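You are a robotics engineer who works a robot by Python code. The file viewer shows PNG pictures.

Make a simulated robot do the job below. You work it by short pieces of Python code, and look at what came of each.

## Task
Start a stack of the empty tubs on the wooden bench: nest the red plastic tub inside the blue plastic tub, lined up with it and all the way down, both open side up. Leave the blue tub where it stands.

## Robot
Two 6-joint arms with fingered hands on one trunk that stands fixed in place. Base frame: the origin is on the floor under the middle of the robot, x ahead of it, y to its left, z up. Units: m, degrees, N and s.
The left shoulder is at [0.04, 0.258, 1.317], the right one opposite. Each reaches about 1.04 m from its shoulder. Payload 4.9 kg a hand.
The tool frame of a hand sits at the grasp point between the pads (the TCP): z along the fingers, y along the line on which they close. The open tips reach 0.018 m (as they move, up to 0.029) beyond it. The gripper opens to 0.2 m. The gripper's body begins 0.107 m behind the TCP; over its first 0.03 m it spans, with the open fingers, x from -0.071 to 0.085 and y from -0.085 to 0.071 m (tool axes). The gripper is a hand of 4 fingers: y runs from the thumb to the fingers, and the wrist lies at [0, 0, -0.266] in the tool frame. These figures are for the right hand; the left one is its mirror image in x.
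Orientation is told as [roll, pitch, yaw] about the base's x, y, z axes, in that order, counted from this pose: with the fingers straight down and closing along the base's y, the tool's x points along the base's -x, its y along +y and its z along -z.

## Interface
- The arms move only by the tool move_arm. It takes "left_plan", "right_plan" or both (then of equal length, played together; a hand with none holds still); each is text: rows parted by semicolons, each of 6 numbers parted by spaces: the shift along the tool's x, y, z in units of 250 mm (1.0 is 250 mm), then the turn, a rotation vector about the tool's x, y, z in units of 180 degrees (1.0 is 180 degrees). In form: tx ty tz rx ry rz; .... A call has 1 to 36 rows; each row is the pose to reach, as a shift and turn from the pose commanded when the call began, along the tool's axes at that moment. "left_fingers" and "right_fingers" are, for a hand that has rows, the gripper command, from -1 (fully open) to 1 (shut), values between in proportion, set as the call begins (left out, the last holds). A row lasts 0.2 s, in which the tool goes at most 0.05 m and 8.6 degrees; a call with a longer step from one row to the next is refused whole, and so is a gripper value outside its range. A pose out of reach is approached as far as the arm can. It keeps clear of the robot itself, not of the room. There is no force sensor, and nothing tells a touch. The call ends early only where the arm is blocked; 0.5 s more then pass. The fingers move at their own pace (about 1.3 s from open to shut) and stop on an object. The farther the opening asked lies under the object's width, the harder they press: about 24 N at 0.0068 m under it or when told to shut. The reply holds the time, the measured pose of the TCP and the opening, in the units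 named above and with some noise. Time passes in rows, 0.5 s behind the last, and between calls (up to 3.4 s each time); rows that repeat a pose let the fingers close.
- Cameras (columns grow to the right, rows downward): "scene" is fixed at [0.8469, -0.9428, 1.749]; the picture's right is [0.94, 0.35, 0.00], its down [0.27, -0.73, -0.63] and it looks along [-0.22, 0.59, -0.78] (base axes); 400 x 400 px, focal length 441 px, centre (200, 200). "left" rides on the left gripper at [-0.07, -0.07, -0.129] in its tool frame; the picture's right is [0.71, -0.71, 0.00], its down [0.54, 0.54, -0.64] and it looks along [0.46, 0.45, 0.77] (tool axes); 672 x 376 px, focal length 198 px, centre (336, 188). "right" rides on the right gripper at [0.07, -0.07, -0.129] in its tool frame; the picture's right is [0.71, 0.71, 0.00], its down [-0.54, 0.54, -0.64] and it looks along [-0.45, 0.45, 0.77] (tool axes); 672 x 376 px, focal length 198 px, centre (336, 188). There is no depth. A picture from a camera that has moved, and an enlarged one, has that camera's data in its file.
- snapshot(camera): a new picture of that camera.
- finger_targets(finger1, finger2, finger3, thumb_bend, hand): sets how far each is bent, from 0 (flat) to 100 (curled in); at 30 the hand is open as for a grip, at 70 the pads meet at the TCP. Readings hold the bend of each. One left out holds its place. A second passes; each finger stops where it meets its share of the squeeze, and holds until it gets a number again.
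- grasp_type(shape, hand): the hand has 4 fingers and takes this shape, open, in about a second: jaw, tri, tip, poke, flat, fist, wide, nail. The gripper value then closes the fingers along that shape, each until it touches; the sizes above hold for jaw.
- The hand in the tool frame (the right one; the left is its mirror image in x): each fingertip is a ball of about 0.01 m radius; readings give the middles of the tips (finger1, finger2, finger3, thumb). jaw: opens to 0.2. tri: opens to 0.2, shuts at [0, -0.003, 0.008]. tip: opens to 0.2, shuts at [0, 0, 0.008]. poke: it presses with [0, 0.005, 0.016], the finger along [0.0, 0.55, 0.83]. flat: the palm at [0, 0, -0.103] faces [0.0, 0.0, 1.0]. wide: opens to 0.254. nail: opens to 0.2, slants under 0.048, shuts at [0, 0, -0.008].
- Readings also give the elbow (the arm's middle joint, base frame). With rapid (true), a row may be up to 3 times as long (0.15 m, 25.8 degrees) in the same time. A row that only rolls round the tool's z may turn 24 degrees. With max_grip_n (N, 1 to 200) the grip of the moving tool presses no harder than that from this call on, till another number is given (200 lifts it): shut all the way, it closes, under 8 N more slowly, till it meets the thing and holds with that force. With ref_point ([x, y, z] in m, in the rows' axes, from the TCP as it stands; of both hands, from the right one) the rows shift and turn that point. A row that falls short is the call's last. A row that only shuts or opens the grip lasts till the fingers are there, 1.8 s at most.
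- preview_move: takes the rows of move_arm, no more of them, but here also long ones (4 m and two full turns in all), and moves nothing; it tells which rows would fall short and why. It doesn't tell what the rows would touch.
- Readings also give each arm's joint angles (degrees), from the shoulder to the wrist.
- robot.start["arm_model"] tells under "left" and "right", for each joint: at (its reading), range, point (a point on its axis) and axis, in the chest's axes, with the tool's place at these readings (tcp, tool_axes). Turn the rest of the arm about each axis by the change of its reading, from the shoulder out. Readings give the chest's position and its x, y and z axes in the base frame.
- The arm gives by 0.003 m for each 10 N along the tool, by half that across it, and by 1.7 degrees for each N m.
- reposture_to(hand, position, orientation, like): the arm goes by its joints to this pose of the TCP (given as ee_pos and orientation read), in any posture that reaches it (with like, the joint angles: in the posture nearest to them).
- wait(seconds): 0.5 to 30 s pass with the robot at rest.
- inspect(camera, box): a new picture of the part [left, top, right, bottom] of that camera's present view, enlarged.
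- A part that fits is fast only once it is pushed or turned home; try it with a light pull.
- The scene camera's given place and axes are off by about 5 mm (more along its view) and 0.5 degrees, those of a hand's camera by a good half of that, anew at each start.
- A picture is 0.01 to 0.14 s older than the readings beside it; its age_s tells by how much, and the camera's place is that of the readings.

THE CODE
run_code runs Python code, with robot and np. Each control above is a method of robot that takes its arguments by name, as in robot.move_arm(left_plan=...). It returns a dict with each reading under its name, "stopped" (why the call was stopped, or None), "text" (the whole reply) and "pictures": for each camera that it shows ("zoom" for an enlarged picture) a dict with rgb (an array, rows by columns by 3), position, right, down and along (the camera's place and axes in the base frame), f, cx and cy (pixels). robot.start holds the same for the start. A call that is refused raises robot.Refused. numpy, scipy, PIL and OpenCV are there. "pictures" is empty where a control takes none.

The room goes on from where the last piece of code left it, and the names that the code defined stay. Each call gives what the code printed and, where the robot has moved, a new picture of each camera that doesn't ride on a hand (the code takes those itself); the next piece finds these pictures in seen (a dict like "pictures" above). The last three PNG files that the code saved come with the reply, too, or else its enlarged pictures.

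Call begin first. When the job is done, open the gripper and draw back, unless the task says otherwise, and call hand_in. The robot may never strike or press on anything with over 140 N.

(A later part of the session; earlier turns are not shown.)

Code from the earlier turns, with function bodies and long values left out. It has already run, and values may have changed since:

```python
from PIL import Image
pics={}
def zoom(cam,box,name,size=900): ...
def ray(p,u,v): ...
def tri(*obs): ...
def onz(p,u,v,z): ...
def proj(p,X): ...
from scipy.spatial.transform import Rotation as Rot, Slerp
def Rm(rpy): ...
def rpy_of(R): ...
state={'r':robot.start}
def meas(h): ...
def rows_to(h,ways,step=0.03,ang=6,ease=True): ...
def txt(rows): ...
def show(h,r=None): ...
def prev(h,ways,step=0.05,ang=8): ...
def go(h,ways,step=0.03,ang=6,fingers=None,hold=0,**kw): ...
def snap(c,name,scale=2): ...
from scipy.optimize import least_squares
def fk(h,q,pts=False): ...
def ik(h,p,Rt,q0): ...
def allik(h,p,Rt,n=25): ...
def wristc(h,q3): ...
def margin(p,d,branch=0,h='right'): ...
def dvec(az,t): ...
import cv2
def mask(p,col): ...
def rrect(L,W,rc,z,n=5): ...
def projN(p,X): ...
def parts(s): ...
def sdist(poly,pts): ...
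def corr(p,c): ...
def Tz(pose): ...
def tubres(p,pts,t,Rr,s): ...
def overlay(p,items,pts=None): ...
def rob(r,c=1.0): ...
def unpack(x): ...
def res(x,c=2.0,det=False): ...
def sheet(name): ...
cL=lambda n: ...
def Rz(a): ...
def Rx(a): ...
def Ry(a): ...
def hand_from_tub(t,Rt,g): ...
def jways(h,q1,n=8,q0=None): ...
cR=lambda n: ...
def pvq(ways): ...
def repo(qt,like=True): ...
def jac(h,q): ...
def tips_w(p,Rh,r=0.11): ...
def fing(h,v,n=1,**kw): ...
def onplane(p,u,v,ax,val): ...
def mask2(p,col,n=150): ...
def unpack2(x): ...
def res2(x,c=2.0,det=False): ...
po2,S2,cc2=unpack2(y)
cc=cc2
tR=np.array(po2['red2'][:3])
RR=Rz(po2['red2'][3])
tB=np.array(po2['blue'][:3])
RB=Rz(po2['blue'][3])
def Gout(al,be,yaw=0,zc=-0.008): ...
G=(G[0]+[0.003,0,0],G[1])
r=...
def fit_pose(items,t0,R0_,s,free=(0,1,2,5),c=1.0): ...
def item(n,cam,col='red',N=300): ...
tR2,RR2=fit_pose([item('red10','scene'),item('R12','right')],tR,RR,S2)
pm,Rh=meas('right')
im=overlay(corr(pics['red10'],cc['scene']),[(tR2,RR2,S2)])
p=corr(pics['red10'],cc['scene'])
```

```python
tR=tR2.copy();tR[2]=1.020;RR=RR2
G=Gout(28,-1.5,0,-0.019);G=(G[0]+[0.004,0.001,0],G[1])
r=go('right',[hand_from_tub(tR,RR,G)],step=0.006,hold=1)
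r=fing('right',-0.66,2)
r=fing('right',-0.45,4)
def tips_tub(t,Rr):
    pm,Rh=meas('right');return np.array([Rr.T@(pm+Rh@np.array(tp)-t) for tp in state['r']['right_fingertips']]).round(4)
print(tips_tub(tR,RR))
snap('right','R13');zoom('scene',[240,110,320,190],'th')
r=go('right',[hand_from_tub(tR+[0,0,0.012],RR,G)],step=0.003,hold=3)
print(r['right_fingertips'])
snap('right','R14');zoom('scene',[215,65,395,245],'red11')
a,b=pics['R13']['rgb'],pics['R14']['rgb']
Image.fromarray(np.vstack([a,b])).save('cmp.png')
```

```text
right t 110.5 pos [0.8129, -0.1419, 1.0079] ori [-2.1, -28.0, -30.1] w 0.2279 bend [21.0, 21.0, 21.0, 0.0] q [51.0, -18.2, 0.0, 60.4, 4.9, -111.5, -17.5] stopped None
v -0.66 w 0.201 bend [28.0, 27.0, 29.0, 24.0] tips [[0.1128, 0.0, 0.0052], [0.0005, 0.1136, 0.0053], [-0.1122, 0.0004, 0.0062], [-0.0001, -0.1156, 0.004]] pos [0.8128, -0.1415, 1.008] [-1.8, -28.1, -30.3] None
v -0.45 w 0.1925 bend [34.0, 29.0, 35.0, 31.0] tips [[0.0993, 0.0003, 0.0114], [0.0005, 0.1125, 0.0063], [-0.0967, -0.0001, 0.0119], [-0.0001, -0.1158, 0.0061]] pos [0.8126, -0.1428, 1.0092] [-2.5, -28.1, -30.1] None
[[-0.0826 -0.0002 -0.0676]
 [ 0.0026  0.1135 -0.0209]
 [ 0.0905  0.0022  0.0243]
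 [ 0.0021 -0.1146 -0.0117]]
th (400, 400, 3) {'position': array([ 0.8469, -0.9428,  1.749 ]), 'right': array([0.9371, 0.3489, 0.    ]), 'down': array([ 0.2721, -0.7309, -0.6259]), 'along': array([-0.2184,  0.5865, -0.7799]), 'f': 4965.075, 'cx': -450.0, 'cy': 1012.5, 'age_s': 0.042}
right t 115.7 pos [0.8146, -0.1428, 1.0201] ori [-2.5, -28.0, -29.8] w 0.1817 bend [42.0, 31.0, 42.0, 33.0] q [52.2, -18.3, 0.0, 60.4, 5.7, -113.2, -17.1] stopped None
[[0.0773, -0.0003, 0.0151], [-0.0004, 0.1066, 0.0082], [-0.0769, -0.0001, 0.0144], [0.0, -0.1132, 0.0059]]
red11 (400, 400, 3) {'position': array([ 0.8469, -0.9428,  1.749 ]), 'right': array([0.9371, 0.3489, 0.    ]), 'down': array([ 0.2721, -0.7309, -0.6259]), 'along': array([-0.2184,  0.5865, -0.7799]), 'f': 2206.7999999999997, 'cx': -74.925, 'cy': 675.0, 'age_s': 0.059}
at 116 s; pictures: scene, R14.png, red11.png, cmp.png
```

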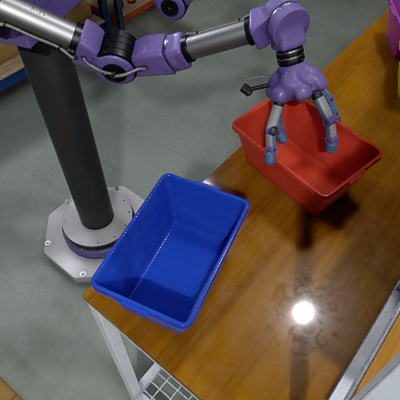

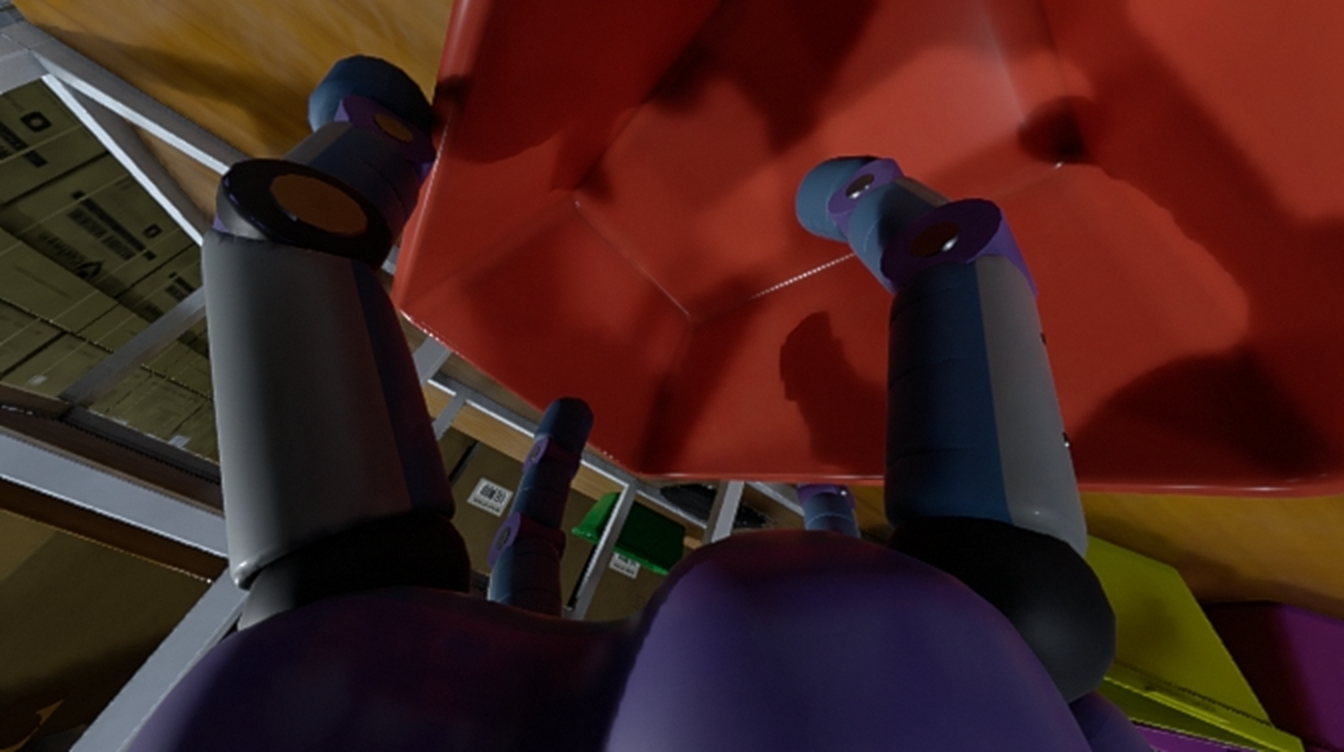

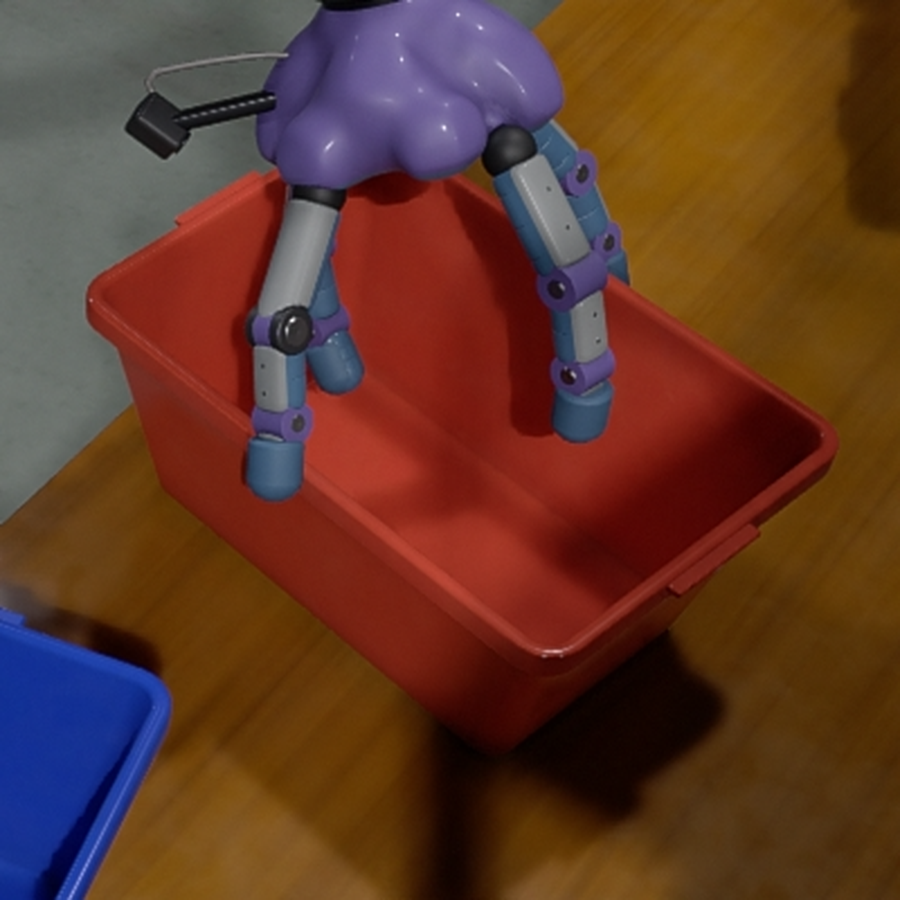

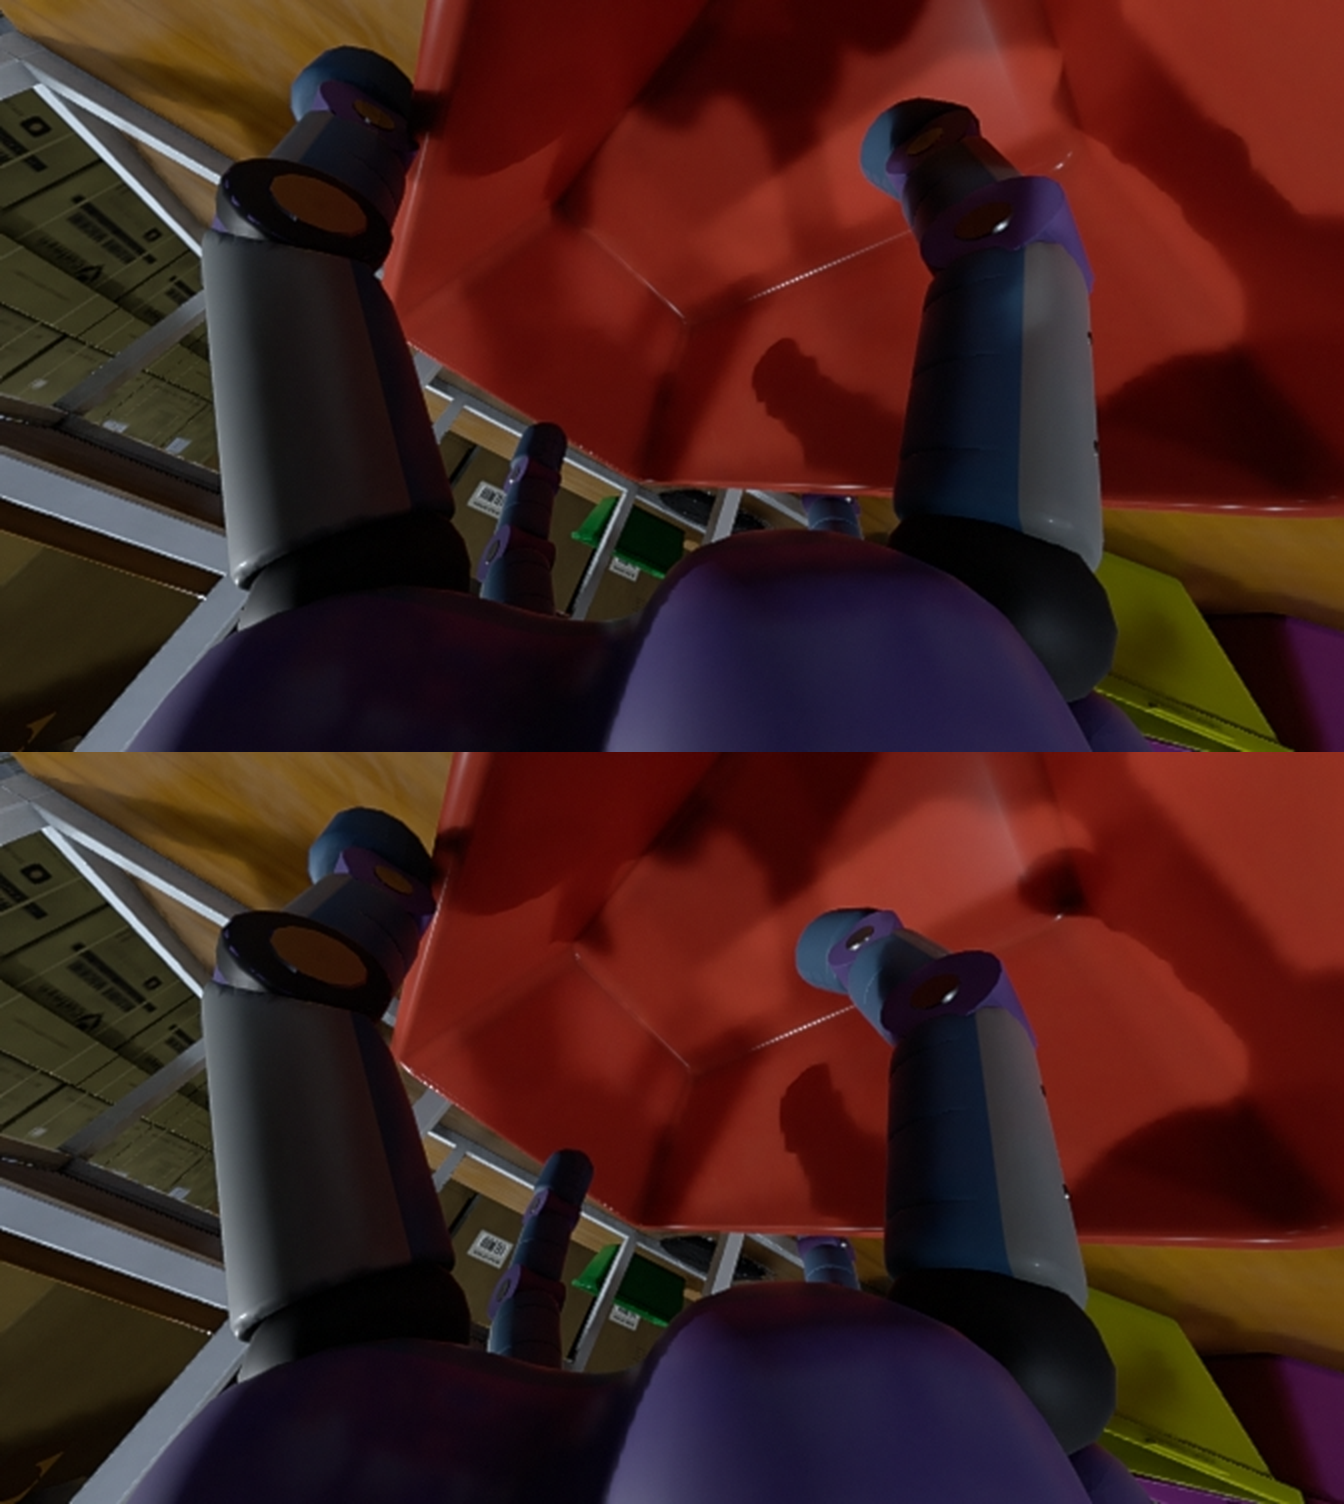

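```python
for v in [-0.6,-0.7,-0.8]:
    r=fing('right',v,2)
r=go('right',[hand_from_tub(tR+[0,0,0.14],RR,G)],step=0.015,hold=1)
snap('right','R15');zoom('scene',[215,65,395,245],'red12')
tR3,RR3=fit_pose([item('red12','scene'),item('R15','right')],tR,RR,S2,free=(0,1,5))
def Gp(tilt,d,yaw=-45,u=0.0,dv=0.0):
    Rh=Rx(tilt)@Rm([0,0,yaw])
    return (np.array([u,-(0.0915-0.19*d)+dv,-d])-Rh@np.array([0,0,0.008]),Rh)
for yaw in [-45,135]:
  for tilt in [35,50]:
    g=Gp(tilt,0.032,yaw);q=np.array([40,10,0,90,60,-100,20 if yaw<0 else -150]);print(yaw,tilt)
    for nm,t,Rt in [('red',tR3,RR3),('red up',tR3+[0,0,0.17],RR3),('mid',np.array([0.74,-0.33,1.19]),Rz(-62)),('blue hi',tB+[0,0,0.17],RB),('blue',tB+[0,0,0.04],RB)]:
        p,Rh=hand_from_tub(t,Rt,g);q,e=ik('right',p,Rh,q);print('    ',nm,q.round(0),round(e,4),round(margin(p,Rh[:,2])[0],1),'elbow',fk('right',q,True)[2][3].round(2))
```

```text
v -0.6 w 0.203 bend [29.0, 28.0, 29.0, 28.0] tips [[0.1115, -0.0006, 0.0075], [-0.0003, 0.1131, 0.0062], [-0.111, -0.0004, 0.0074], [0.0004, -0.1121, 0.0072]] pos [0.8137, -0.1422, 1.0191] [-1.7, -28.0, -30.2] None
v -0.7 w 0.2164 bend [25.0, 25.0, 25.0, 24.0] tips [[0.1183, 0.0001, 0.0035], [0.0005, 0.1182, 0.0031], [-0.1181, -0.0003, 0.0026], [0.0002, -0.1181, 0.003]] pos [0.8138, -0.1421, 1.0191] [-1.7, -28.0, -30.2] None
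v -0.8 w 0.227 bend [21.0, 21.0, 21.0, 0.0] tips [[0.1238, -0.0002, -0.0008], [0.0, 0.1245, -0.0013], [-0.1245, -0.0001, -0.001], [0.0006, -0.1236, -0.0011]] pos [0.8138, -0.1421, 1.0191] [-1.7, -28.0, -30.2] None
right t 121.5 pos [0.8129, -0.1431, 1.1461] ori [-1.7, -28.0, -30.2] w 0.227 bend [21.0, 21.0, 21.0, 0.0] q [62.7, -18.2, 0.0, 60.9, 16.6, -129.0, -10.5] stopped None
red12 (400, 400, 3) {'position': array([ 0.8469, -0.9428,  1.749 ]), 'right': array([0.9371, 0.3489, 0.    ]), 'down': array([ 0.2721, -0.7309, -0.6259]), 'along': array([-0.2184,  0.5865, -0.7799]), 'f': 2206.7999999999997, 'cx': -74.925, 'cy': 675.0, 'age_s': 0.059}
t [ 0.814  -0.1442  1.02  ] rpy [  0.     0.   -30.99] med 0.66
-45 35
     red [  43.   10.    0.   71.   79. -119.   31.] 0.0 21.7 elbow [ 0.32 -0.32  1.07]
     red up [  58.   10.    0.   73.   95. -141.   54.] 0.0 8.3 elbow [ 0.37 -0.33  1.15]
     mid [  37.   37.    0.  104.  103. -131.   82.] 0.0 14.0 elbow [ 0.25 -0.48  1.1 ]
     blue hi [ 11.  90.   0. 117. 103. -89. 104.] 0.0352 nan elbow [ 0.07 -0.63  1.32]
     blue [ -9.  90.   0. 118.  83. -68. 104.] 0.0376 nan elbow [ 0.07 -0.63  1.31]
-45 50
     red [  37.   16.    0.   74.   89. -103.   20.] 0.0 32.7 elbow [ 0.28 -0.36  1.05]
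     red up [  50.   17.    0.   79.   99. -121.   42.] 0.0 20.4 elbow [ 0.33 -0.37  1.11]
     mid [ 22.  55.   0. 112.  96. -87.  64.] 0.0 45.0 elbow [ 0.15 -0.56  1.13]
     blue hi [  7.  90.   0. 124.  83. -79. 114.] 0.0777 nan elbow [ 0.07 -0.63  1.32]
     blue [-18.  90.   0. 124.  50. -58. 125.] 0.069 nan elbow [ 0.07 -0.63  1.31]
135 35
     red [  43.   10.    0.   72.   79. -119. -149.] 0.0 21.7 elbow [ 0.32 -0.32  1.07]
     red up [  58.   10.    0.   73.   95. -142. -126.] 0.0 8.3 elbow [ 0.37 -0.33  1.15]
     mid [  37.   37.    0.  104.  103. -131.  -98.] 0.0 14.0 elbow [ 0.25 -0.48  1.1 ]
     blue hi [ 11.  90.   0. 117. 103. -89. -76.] 0.0352 nan elbow [ 0.07 -0.63  1.32]
     blue [ -9.  90.   0. 118.  83. -68. -76.] 0.0376 nan elbow [ 0.07 -0.63  1.31]
135 50
     red [  37.   16.    0.   74.   89. -103. -160.] 0.0 32.7 elbow [ 0.28 -0.36  1.05]
     red up [  50.   17.    0.   79.   99. -121. -138.] 0.0 20.4 elbow [ 0.33 -0.37  1.11]
     mid [  22.   55.    0.  112.   96.  -87. -116.] 0.0 45.0 elbow [ 0.15 -0.56  1.13]
     blue hi [  7.  90.   0. 124.  83. -79. -66.] 0.0777 nan elbow [ 0.07 -0.63  1.32]
     blue [-18.  90.   0. 124.  50. -58. -55.] 0.069 nan elbow [ 0.07 -0.63  1.31]
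at 122 s; pictures: scene, R15.png, red12.png
```

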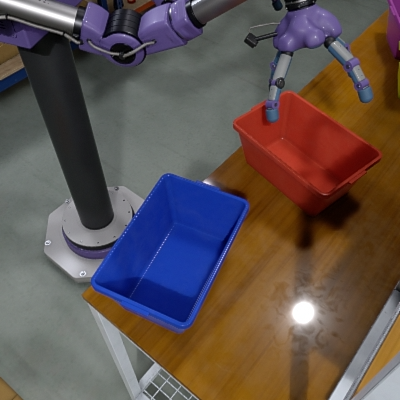

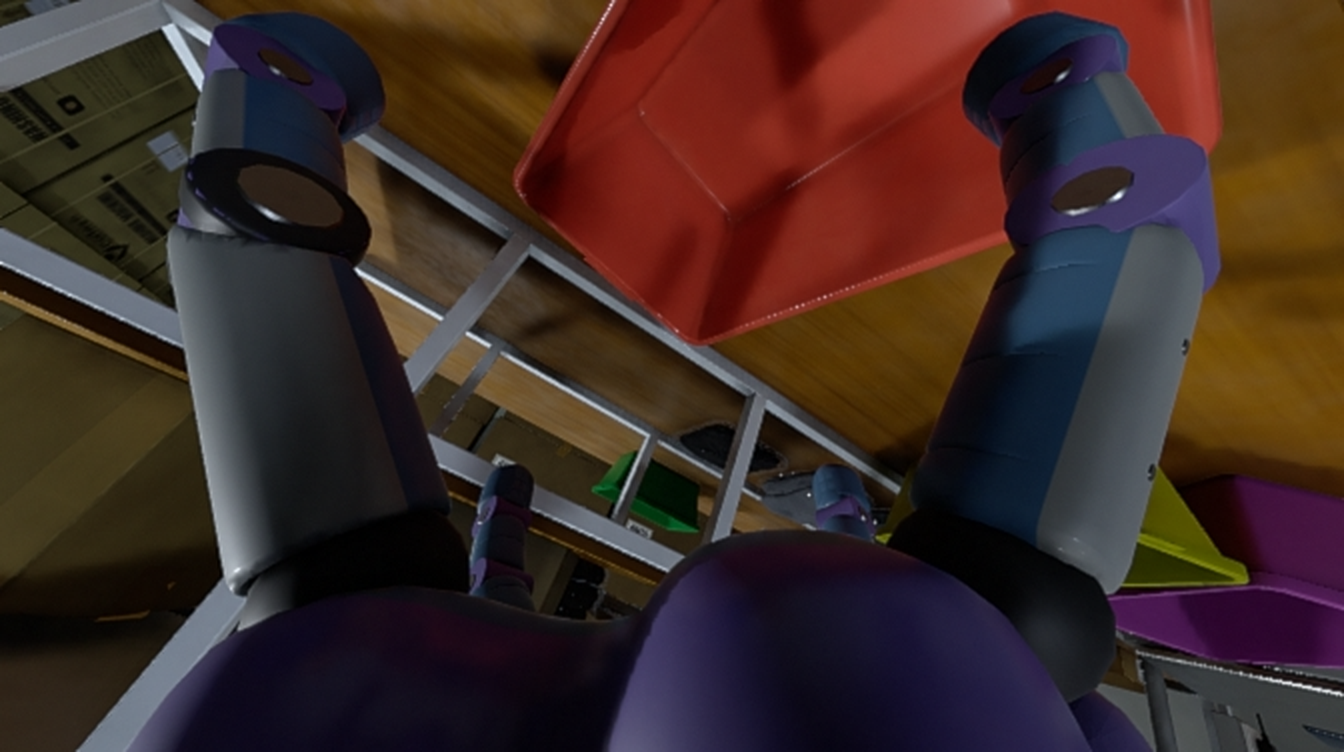

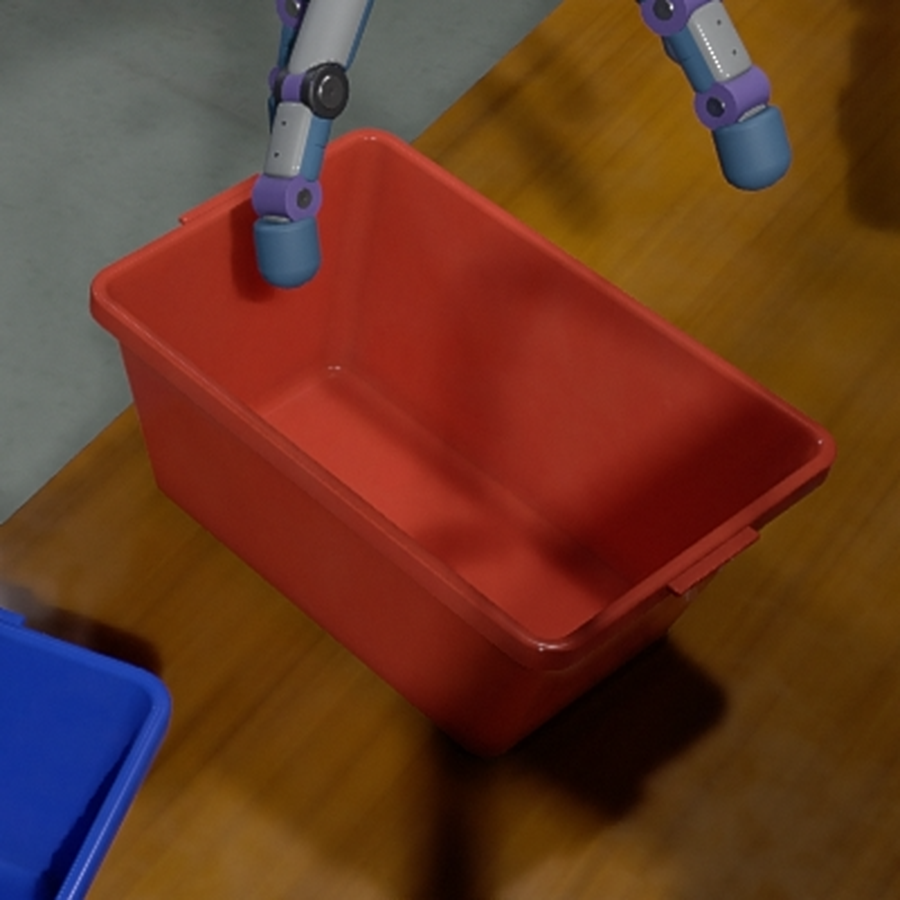

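```python
tR=tR3.copy();RR=RR3
def Gp(tilt,gam,d,yaw=-45,u=0.0,dv=0.0):
    Rh=Rx(11)@Ry(-gam)@Rx(tilt-11)@Rm([0,0,yaw])
    return (np.array([u,-(0.0915-0.19*d)+dv,-d])-Rh@np.array([0,0,0.008]),Rh)
for tilt in [15,25,35,45,55]:
  for gam in [0,15,25,35]:
    g=Gp(tilt,gam,0.032);out=[]
    for nm,t,Rt in [('red',tR,RR),('redup',tR+[0,0,0.17],RR),('bhi',tB+[0,0,0.17],RB),('blue',tB+[0,0,0.04],RB)]:
        p,Rh=hand_from_tub(t,Rt,g);m,q=margin(p,Rh[:,2]);out.append('%s m%4.0f q2 %3.0f q4 %3.0f |'%(nm,m,q[1],q[2]))
    print(tilt,gam,' '.join(out))
```

```text
15 0 red m  12 q2   2 q4  61 | redup m  -1 q2   2 q4  60 | bhi m   1 q2  57 q4 106 | blue m  20 q2  62 q4 108 |
15 15 red m  17 q2  -2 q4  79 | redup m   3 q2  -2 q4  78 | bhi m -13 q2  43 q4 111 | blue m   4 q2  45 q4 113 |
15 25 red m  24 q2  -6 q4  87 | redup m   7 q2  -6 q4  87 | bhi m -16 q2  32 q4 113 | blue m  -2 q2  33 q4 114 |
15 35 red m  33 q2 -10 q4  93 | redup m  15 q2 -11 q4  95 | bhi m -13 q2  22 q4 115 | blue m  -1 q2  22 q4 114 |
25 0 red m  16 q2   6 q4  67 | redup m   3 q2   6 q4  67 | bhi m nan q2  90 q4 114 | blue m nan q2  90 q4 114 |
25 15 red m  22 q2   3 q4  83 | redup m   7 q2   3 q4  84 | bhi m   4 q2  58 q4 120 | blue m  22 q2  61 q4 120 |
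25 25 red m  29 q2  -1 q4  91 | redup m  12 q2  -1 q4  93 | bhi m  -6 q2  43 q4 122 | blue m  10 q2  43 q4 122 |
25 35 red m  37 q2  -5 q4  97 | redup m  18 q2  -5 q4 100 | bhi m  -7 q2  30 q4 123 | blue m   8 q2  28 q4 122 |
35 0 red m  22 q2  10 q4  72 | redup m   8 q2  10 q4  73 | bhi m nan q2  90 q4 117 | blue m nan q2  90 q4 117 |
35 15 red m  29 q2   8 q4  86 | redup m  13 q2   8 q4  88 | bhi m nan q2  90 q4 126 | blue m nan q2  90 q4 125 |
35 25 red m  36 q2   5 q4  94 | redup m  18 q2   6 q4  96 | bhi m  14 q2  65 q4 129 | blue m  27 q2  60 q4 128 |
35 35 red m  44 q2   2 q4  99 | redup m  24 q2   2 q4 103 | bhi m   3 q2  43 q4 130 | blue m  19 q2  38 q4 128 |
45 0 red m  29 q2  14 q4  74 | redup m  16 q2  15 q4  77 | bhi m nan q2  90 q4 120 | blue m nan q2  90 q4 119 |
45 15 red m  37 q2  13 q4  87 | redup m  22 q2  13 q4  91 | bhi m nan q2  90 q4 128 | blue m nan q2  90 q4 127 |
45 25 red m  44 q2  11 q4  94 | redup m  27 q2  12 q4  98 | bhi m nan q2  90 q4 133 | blue m nan q2  90 q4 131 |
45 35 red m  52 q2   9 q4  98 | redup m  33 q2  10 q4 104 | bhi m  26 q2  77 q4 136 | blue m  33 q2  54 q4 132 |
55 0 red m  37 q2  17 q4  74 | redup m  25 q2  19 q4  80 | bhi m nan q2  90 q4 123 | blue m nan q2  90 q4 121 |
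55 15 red m  46 q2  16 q4  85 | redup m  32 q2  18 q4  92 | bhi m nan q2  90 q4 131 | blue m nan q2  90 q4 128 |
55 25 red m  53 q2  15 q4  91 | redup m  38 q2  18 q4  98 | bhi m nan q2  90 q4 135 | blue m nan q2  90 q4 131 |
55 35 red m  60 q2  14 q4  96 | redup m  44 q2  16 q4 103 | bhi m nan q2  90 q4 138 | blue m  46 q2  83 q4 133 |
at 122 s; pictures: none, as the robot has not moved
```

```python
G=Gp(35,27,0.034)
p,Rh=hand_from_tub(tR+[0,0,0.17],RR,G)
qpre,e=ik('right',p,Rh,[45,5,0,95,70,-120,30]);print(qpre.round(1),e)
ways=jways('right',qpre,16)
mz=min(tips_w(*w,r=.125)[:,2].min() for w in ways);print(mz,ways[-1][0],rpy_of(Rh))
r=robot.grasp_type(shape='jaw',hand='right');state['r']=r
r=fing('right',0.3,1)
mz=min(tips_w(*w,r=.05)[:,2].min() for w in ways);print(mz)
tx=pvq(ways);print(tx)
if 'every row' in tx and mz>1.07:
    r=go('right',ways,hold=1)
    r=fing('right',0.9,2)
    snap('right','R16');zoom('scene',[170,10,330,170],'hand3')
```

```text
[  42.9    4.9    0.    97.7   62.5 -122.1   33.7] 7.121162896833168e-15
1.0641167387322263 [ 0.76505246 -0.21917406  1.16177129] [ 43.72219987   3.42183532 -71.3528352 ]
v 0.3 w 0.0696 bend [57.0, 56.0, 57.0, 56.0] tips [[0.0432, -0.0007, 0.008], [0.0001, 0.0437, 0.0076], [-0.0428, -0.0003, 0.0082], [-0.0006, -0.0443, 0.0086]] pos [0.8128, -0.143, 1.1462] [-1.7, -28.0, -30.2] None
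1.1056294820911294
every row is in reach
right t 129.1 pos [0.7651, -0.2195, 1.16] ori [43.7, 3.6, -71.5] w 0.0701 bend [56.0, 56.0, 56.0, 56.0] q [42.8, 5.0, 0.0, 97.7, 62.4, -121.7, 33.6] stopped None
v 0.9 w 0.0099 bend [68.0, 68.0, 69.0, 68.0] tips [[0.0137, -0.0001, 0.0077], [0.0004, 0.0148, 0.0083], [-0.0141, -0.0001, 0.0078], [0.0, -0.0146, 0.008]] pos [0.7651, -0.2195, 1.1602] [43.7, 3.6, -71.5] None
hand3 (400, 400, 3) {'position': array([ 0.8469, -0.9428,  1.749 ]), 'right': array([0.9371, 0.3489, 0.    ]), 'down': array([ 0.2721, -0.7309, -0.6259]), 'along': array([-0.2184,  0.5865, -0.7799]), 'f': 2482.65, 'cx': 168.75, 'cy': 1068.75, 'age_s': 0.077}
at 131 s; pictures: scene, R16.png, hand3.png
```

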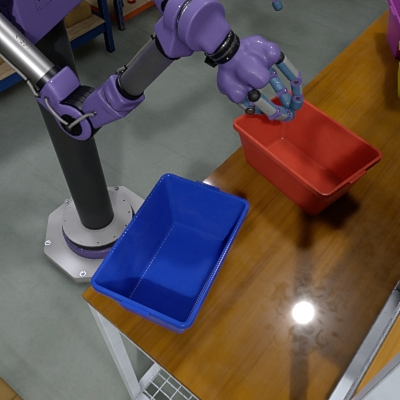

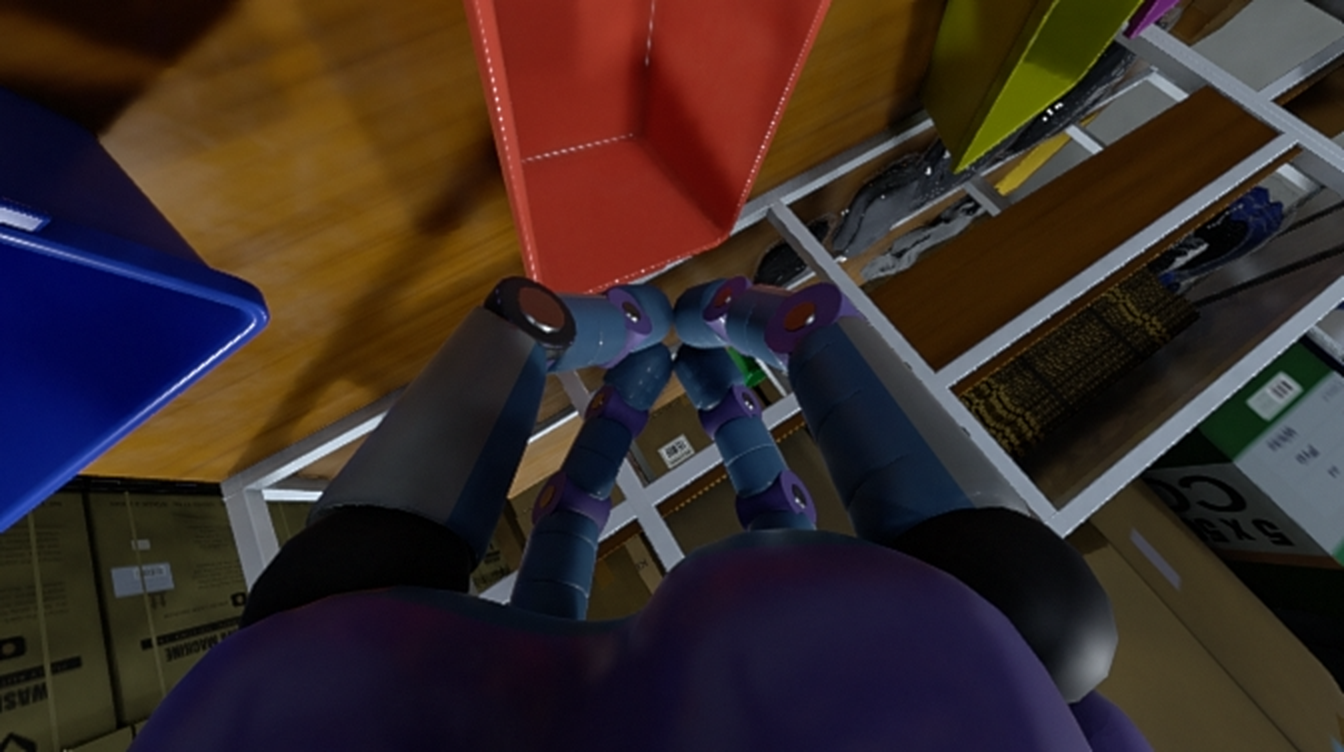

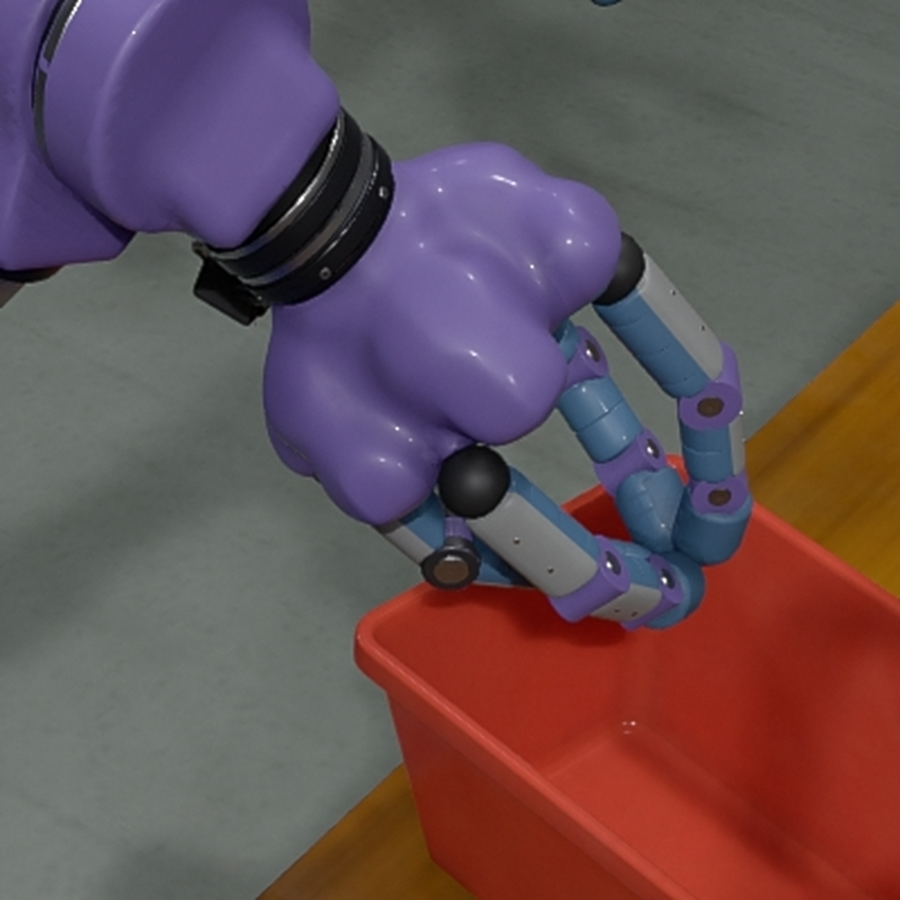

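```python
camT=corr(dict(position=np.array([.07,-.07,-.129]),right=np.array([.7071,.7071,0]),down=np.array([-.541,.541,-.644]),along=np.array([-.455,.455,.765]),f=395.,cx=672.,cy=376.),cc['right'])
print('f1 PIP',onplane(camT,800,317,1,-0.0105),'DIP',onplane(camT,722,306,1,-0.0095))
print('th PIP',onplane(camT,541,309,0,0.0125),'DIP',onplane(camT,631,312,0,0.0095))
print('f2 PIP',onplane(camT,795,492,0,0.0105),'DIP',onplane(camT,747,404,0,0.0095))
print('f3 PIP',onplane(camT,547,497,1,-0.0105),'DIP',onplane(camT,598,404,1,-0.0095))
# hand points in the tub frames
def handpts(r,pip,dip):
    P={}
    for nm,d in [('f1',(1,0)),('f2',(0,1)),('f3',(-1,0)),('th',(0,-1))]:
        d=np.array(d+(0,),float)
        P[nm+'tip']=d*r+[0,0,.008];P[nm+'dip']=d*dip[0]+[0,0,dip[1]];P[nm+'pip']=d*pip[0]+[0,0,pip[1]];P[nm+'mcp']=d*0.06+[0,0,-0.118]
    P['cam']=np.array([.085,-.085,-.135]);P['lobe']=np.array([-.065,-.065,-.12]);P['wrist']=np.array([0,0,-.266])
    return P
p,Rh=hand_from_tub(tR,RR,G)
for k,v in handpts(0.043,(0.075,-0.05),(0.062,-0.016)).items():
    X=p+Rh@v;print(k,'red',(RR.T@(X-tR)).round(3),'blue',(RB.T@(X-tB)).round(3))
```

```text
f1 PIP [ 0.0546 -0.0105 -0.042 ] DIP [ 0.0326 -0.0095 -0.0083]
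th PIP [ 0.0125 -0.0578 -0.0441] DIP [ 0.0095 -0.0303 -0.0093]
f2 PIP [ 0.0105  0.0534 -0.0414] DIP [ 0.0095  0.0337 -0.0077]
f3 PIP [-0.0579 -0.0105 -0.0413] DIP [-0.0361 -0.0095 -0.0058]
f1tip red [-0.033 -0.057 -0.031] blue [-0.347  0.096 -0.031]
f1dip red [-0.057 -0.058 -0.013] blue [-0.357  0.074 -0.013]
f1pip red [-0.081 -0.069  0.012] blue [-0.359  0.048  0.013]
f1mcp red [-0.098 -0.116  0.06 ] blue [-0.324  0.011  0.061]
f2tip red [ 0.021 -0.063 -0.004] blue [-0.318  0.142 -0.004]
f2dip red [ 0.021 -0.066  0.026] blue [-0.315  0.14   0.026]
f2pip red [ 0.013 -0.078  0.06 ] blue [-0.308  0.128  0.06 ]
f2mcp red [-0.022 -0.123  0.098] blue [-0.283  0.075  0.099]
f3tip red [ 0.033 -0.113 -0.037] blue [-0.268  0.129 -0.036]
f3dip red [ 0.037 -0.138 -0.02 ] blue [-0.243  0.122 -0.02 ]
f3pip red [ 0.033 -0.166  0.003] blue [-0.221  0.106  0.004]
f3mcp red [-0.007 -0.194  0.053] blue [-0.213  0.058  0.054]
thtip red [-0.021 -0.108 -0.064] blue [-0.297  0.083 -0.063]
thdip red [-0.041 -0.131 -0.059] blue [-0.285  0.056 -0.059]
thpip red [-0.062 -0.157 -0.044] blue [-0.271  0.026 -0.044]
thmcp red [-0.082 -0.186  0.016] blue [-0.254 -0.006  0.016]
cam red [-0.166 -0.154  0.016] blue [-0.321 -0.067  0.016]
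lobe red [-0.036 -0.232  0.01 ] blue [-0.192  0.014  0.01 ]
wrist red [-0.114 -0.237  0.164] blue [-0.223 -0.057  0.164]
at 131 s; pictures: none, as the robot has not moved
```

```python
G=Gp(35,27,0.031)
Ga=Gp(35,27,0.031,dv=-0.006)
r=fing('right',0.05,2)
go('right',[hand_from_tub(tR+[0,0,0.085],RR,Ga)],step=0.015)
print(tips_tub(tR,RR))
r=go('right',[hand_from_tub(tR+[0,0,0.035],RR,Ga)],step=0.008,hold=1)
print(tips_tub(tR,RR))
snap('right','R17');zoom('scene',[170,70,330,230],'hand4')
```

```text
v 0.05 w 0.0949 bend [51.0, 51.0, 51.0, 51.0] tips [[0.057, -0.0007, 0.0082], [0.0002, 0.0577, 0.0081], [-0.057, 0.0, 0.0077], [-0.0002, -0.0574, 0.0075]] pos [0.7651, -0.2196, 1.1602] [43.7, 3.6, -71.5] None
right t 134.4 pos [0.7619, -0.2234, 1.0784] ori [43.7, 3.6, -71.5] w 0.0952 bend [51.0, 51.0, 51.0, 51.0] q [34.0, 5.8, 0.0, 98.1, 56.4, -109.8, 25.0] stopped None
[[-0.0441 -0.0536  0.0556]
 [ 0.0284 -0.06    0.0924]
 [ 0.0426 -0.1274  0.0493]
 [-0.0294 -0.1206  0.0134]]
right t 136.2 pos [0.7624, -0.2242, 1.0266] ori [43.8, 3.6, -71.5] w 0.0952 bend [51.0, 51.0, 51.0, 51.0] q [29.5, 5.7, 0.0, 96.8, 52.8, -102.1, 19.7] stopped None
[[-0.0432 -0.054   0.0038]
 [ 0.0292 -0.0605  0.0406]
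 [ 0.0434 -0.1278 -0.0025]
 [-0.0285 -0.121  -0.0385]]
hand4 (400, 400, 3) {'position': array([ 0.8469, -0.9428,  1.749 ]), 'right': array([0.9371, 0.3489, 0.    ]), 'down': array([ 0.2721, -0.7309, -0.6259]), 'along': array([-0.2184,  0.5865, -0.7799]), 'f': 2482.65, 'cx': 168.75, 'cy': 731.25, 'age_s': 0.094}
at 136 s; pictures: scene, R17.png, hand4.png
```

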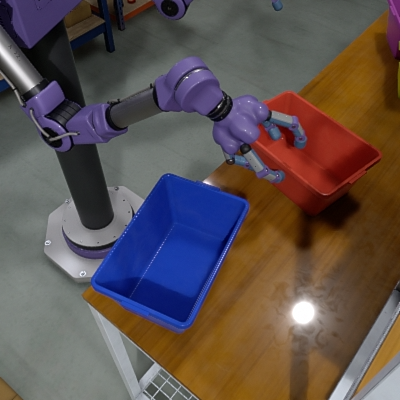

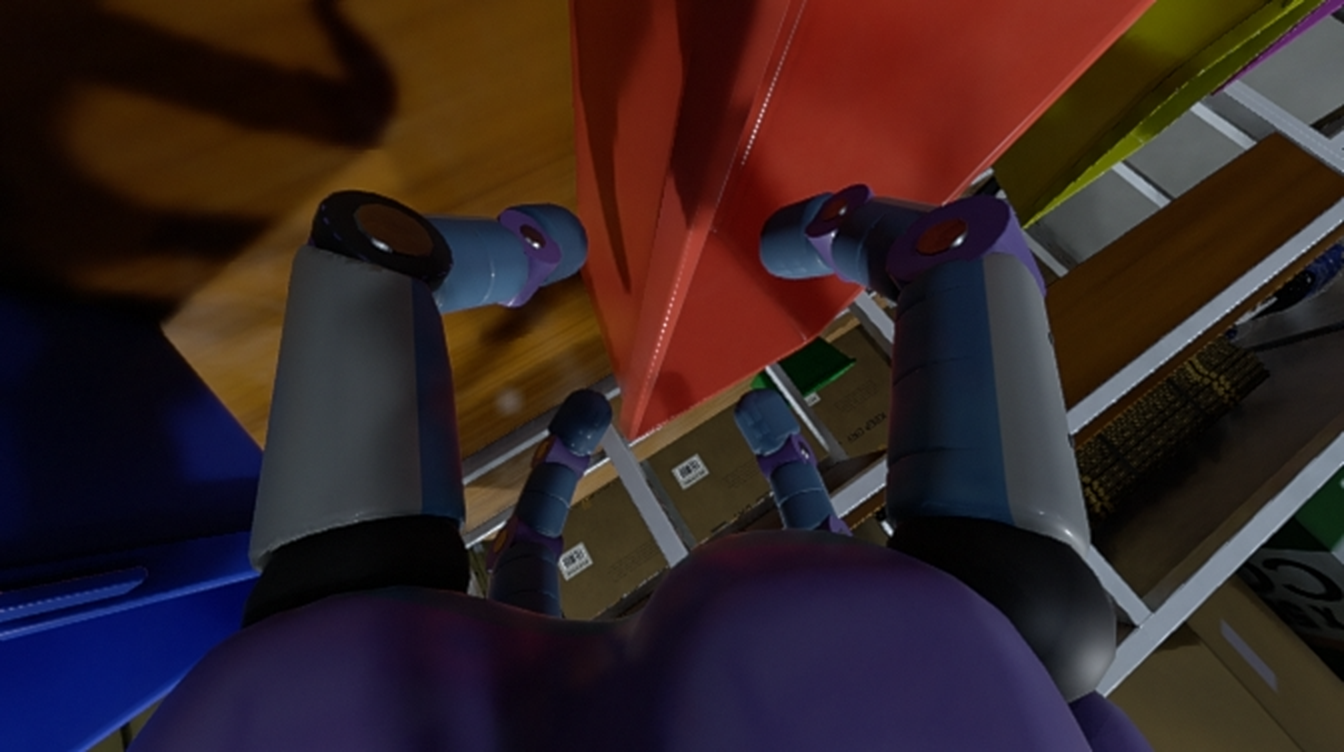

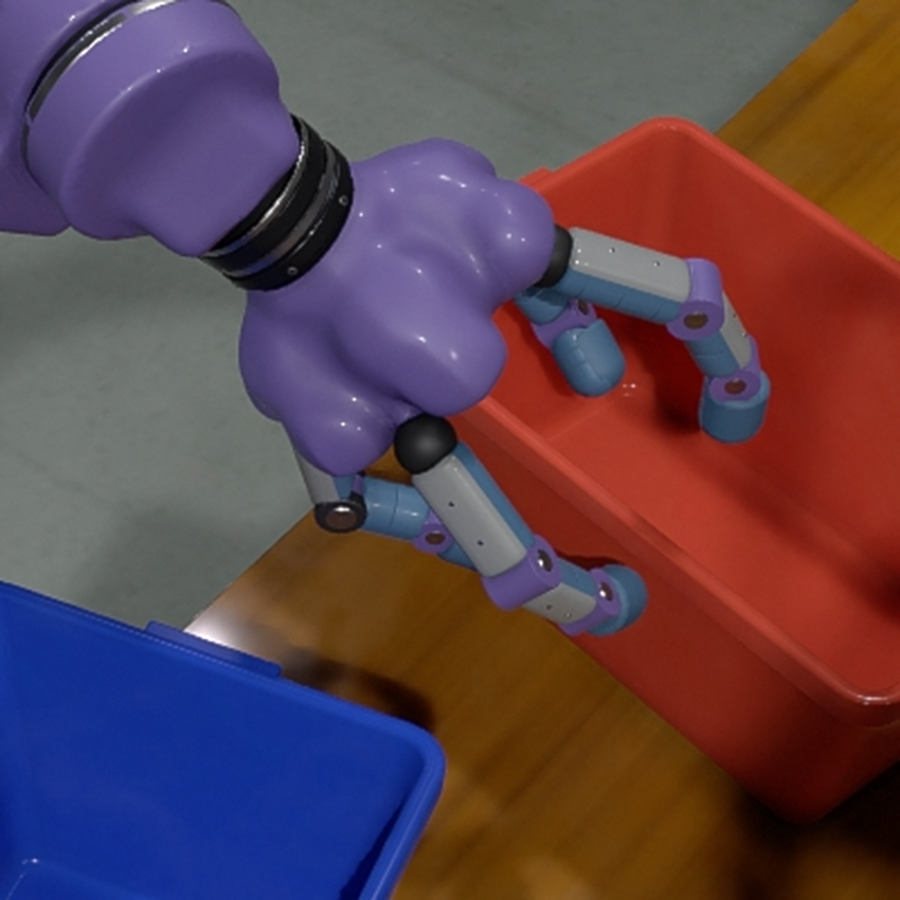

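```python
r=go('right',[hand_from_tub(tR,RR,Ga),hand_from_tub(tR,RR,G)],step=0.007,hold=1)
print(tips_tub(tR,RR))
r=fing('right',0.4,2);r=fing('right',0.7,2)
print(tips_tub(tR,RR))
snap('right','R18')
r=fing('right',1.0,5)
print(tips_tub(tR,RR))
snap('right','R19');zoom('scene',[200,70,390,260],'hand5')
```

```text
right t 138.1 pos [0.7648, -0.2177, 0.9938] ori [43.7, 3.6, -71.5] w 0.0952 bend [51.0, 51.0, 51.0, 51.0] q [27.4, 4.6, 0.0, 94.7, 49.5, -96.9, 16.0] stopped None
[[-0.0445 -0.0472 -0.029 ]
 [ 0.0279 -0.0536  0.0078]
 [ 0.0421 -0.121  -0.0353]
 [-0.0299 -0.1142 -0.0712]]
v 0.4 w 0.0587 bend [58.0, 58.0, 58.0, 58.0] tips [[0.0385, 0.0002, 0.0078], [0.0005, 0.0393, 0.0073], [-0.0389, -0.0001, 0.0074], [-0.0005, -0.039, 0.008]] pos [0.7647, -0.2179, 0.9937] [43.7, 3.6, -71.5] None
v 0.7 w 0.0291 bend [64.0, 64.0, 64.0, 64.0] tips [[0.0237, 0.0, 0.0079], [0.0002, 0.0239, 0.0079], [-0.0253, 0.0001, 0.0081], [-0.0002, -0.0255, 0.0088]] pos [0.7647, -0.2179, 0.9937] [43.7, 3.6, -71.5] None
[[-0.019  -0.0688 -0.0305]
 [ 0.0109 -0.0716 -0.0155]
 [ 0.0183 -0.1004 -0.0337]
 [-0.0133 -0.0971 -0.0502]]
v 1.0 w 0.0161 bend [71.0, 71.0, 71.0, 66.0] tips [[0.0105, -0.0016, 0.0052], [0.002, 0.0101, 0.0064], [-0.0095, -0.0033, 0.0064], [-0.0001, -0.0139, 0.0042]] pos [0.765, -0.218, 0.9933] [43.5, 3.3, -71.5] None
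[[-0.0106 -0.0797 -0.031 ]
 [ 0.0022 -0.0784 -0.0243]
 [ 0.0042 -0.0929 -0.0341]
 [-0.0091 -0.0936 -0.0393]]
hand5 (400, 400, 3) {'position': array([ 0.8469, -0.9428,  1.749 ]), 'right': array([0.9371, 0.3489, 0.    ]), 'down': array([ 0.2721, -0.7309, -0.6259]), 'along': array([-0.2184,  0.5865, -0.7799]), 'f': 2090.7000000000003, 'cx': 0.0, 'cy': 615.8249999999999, 'age_s': 0.044}
at 143 s; pictures: scene, R18.png, R19.png, hand5.png
```

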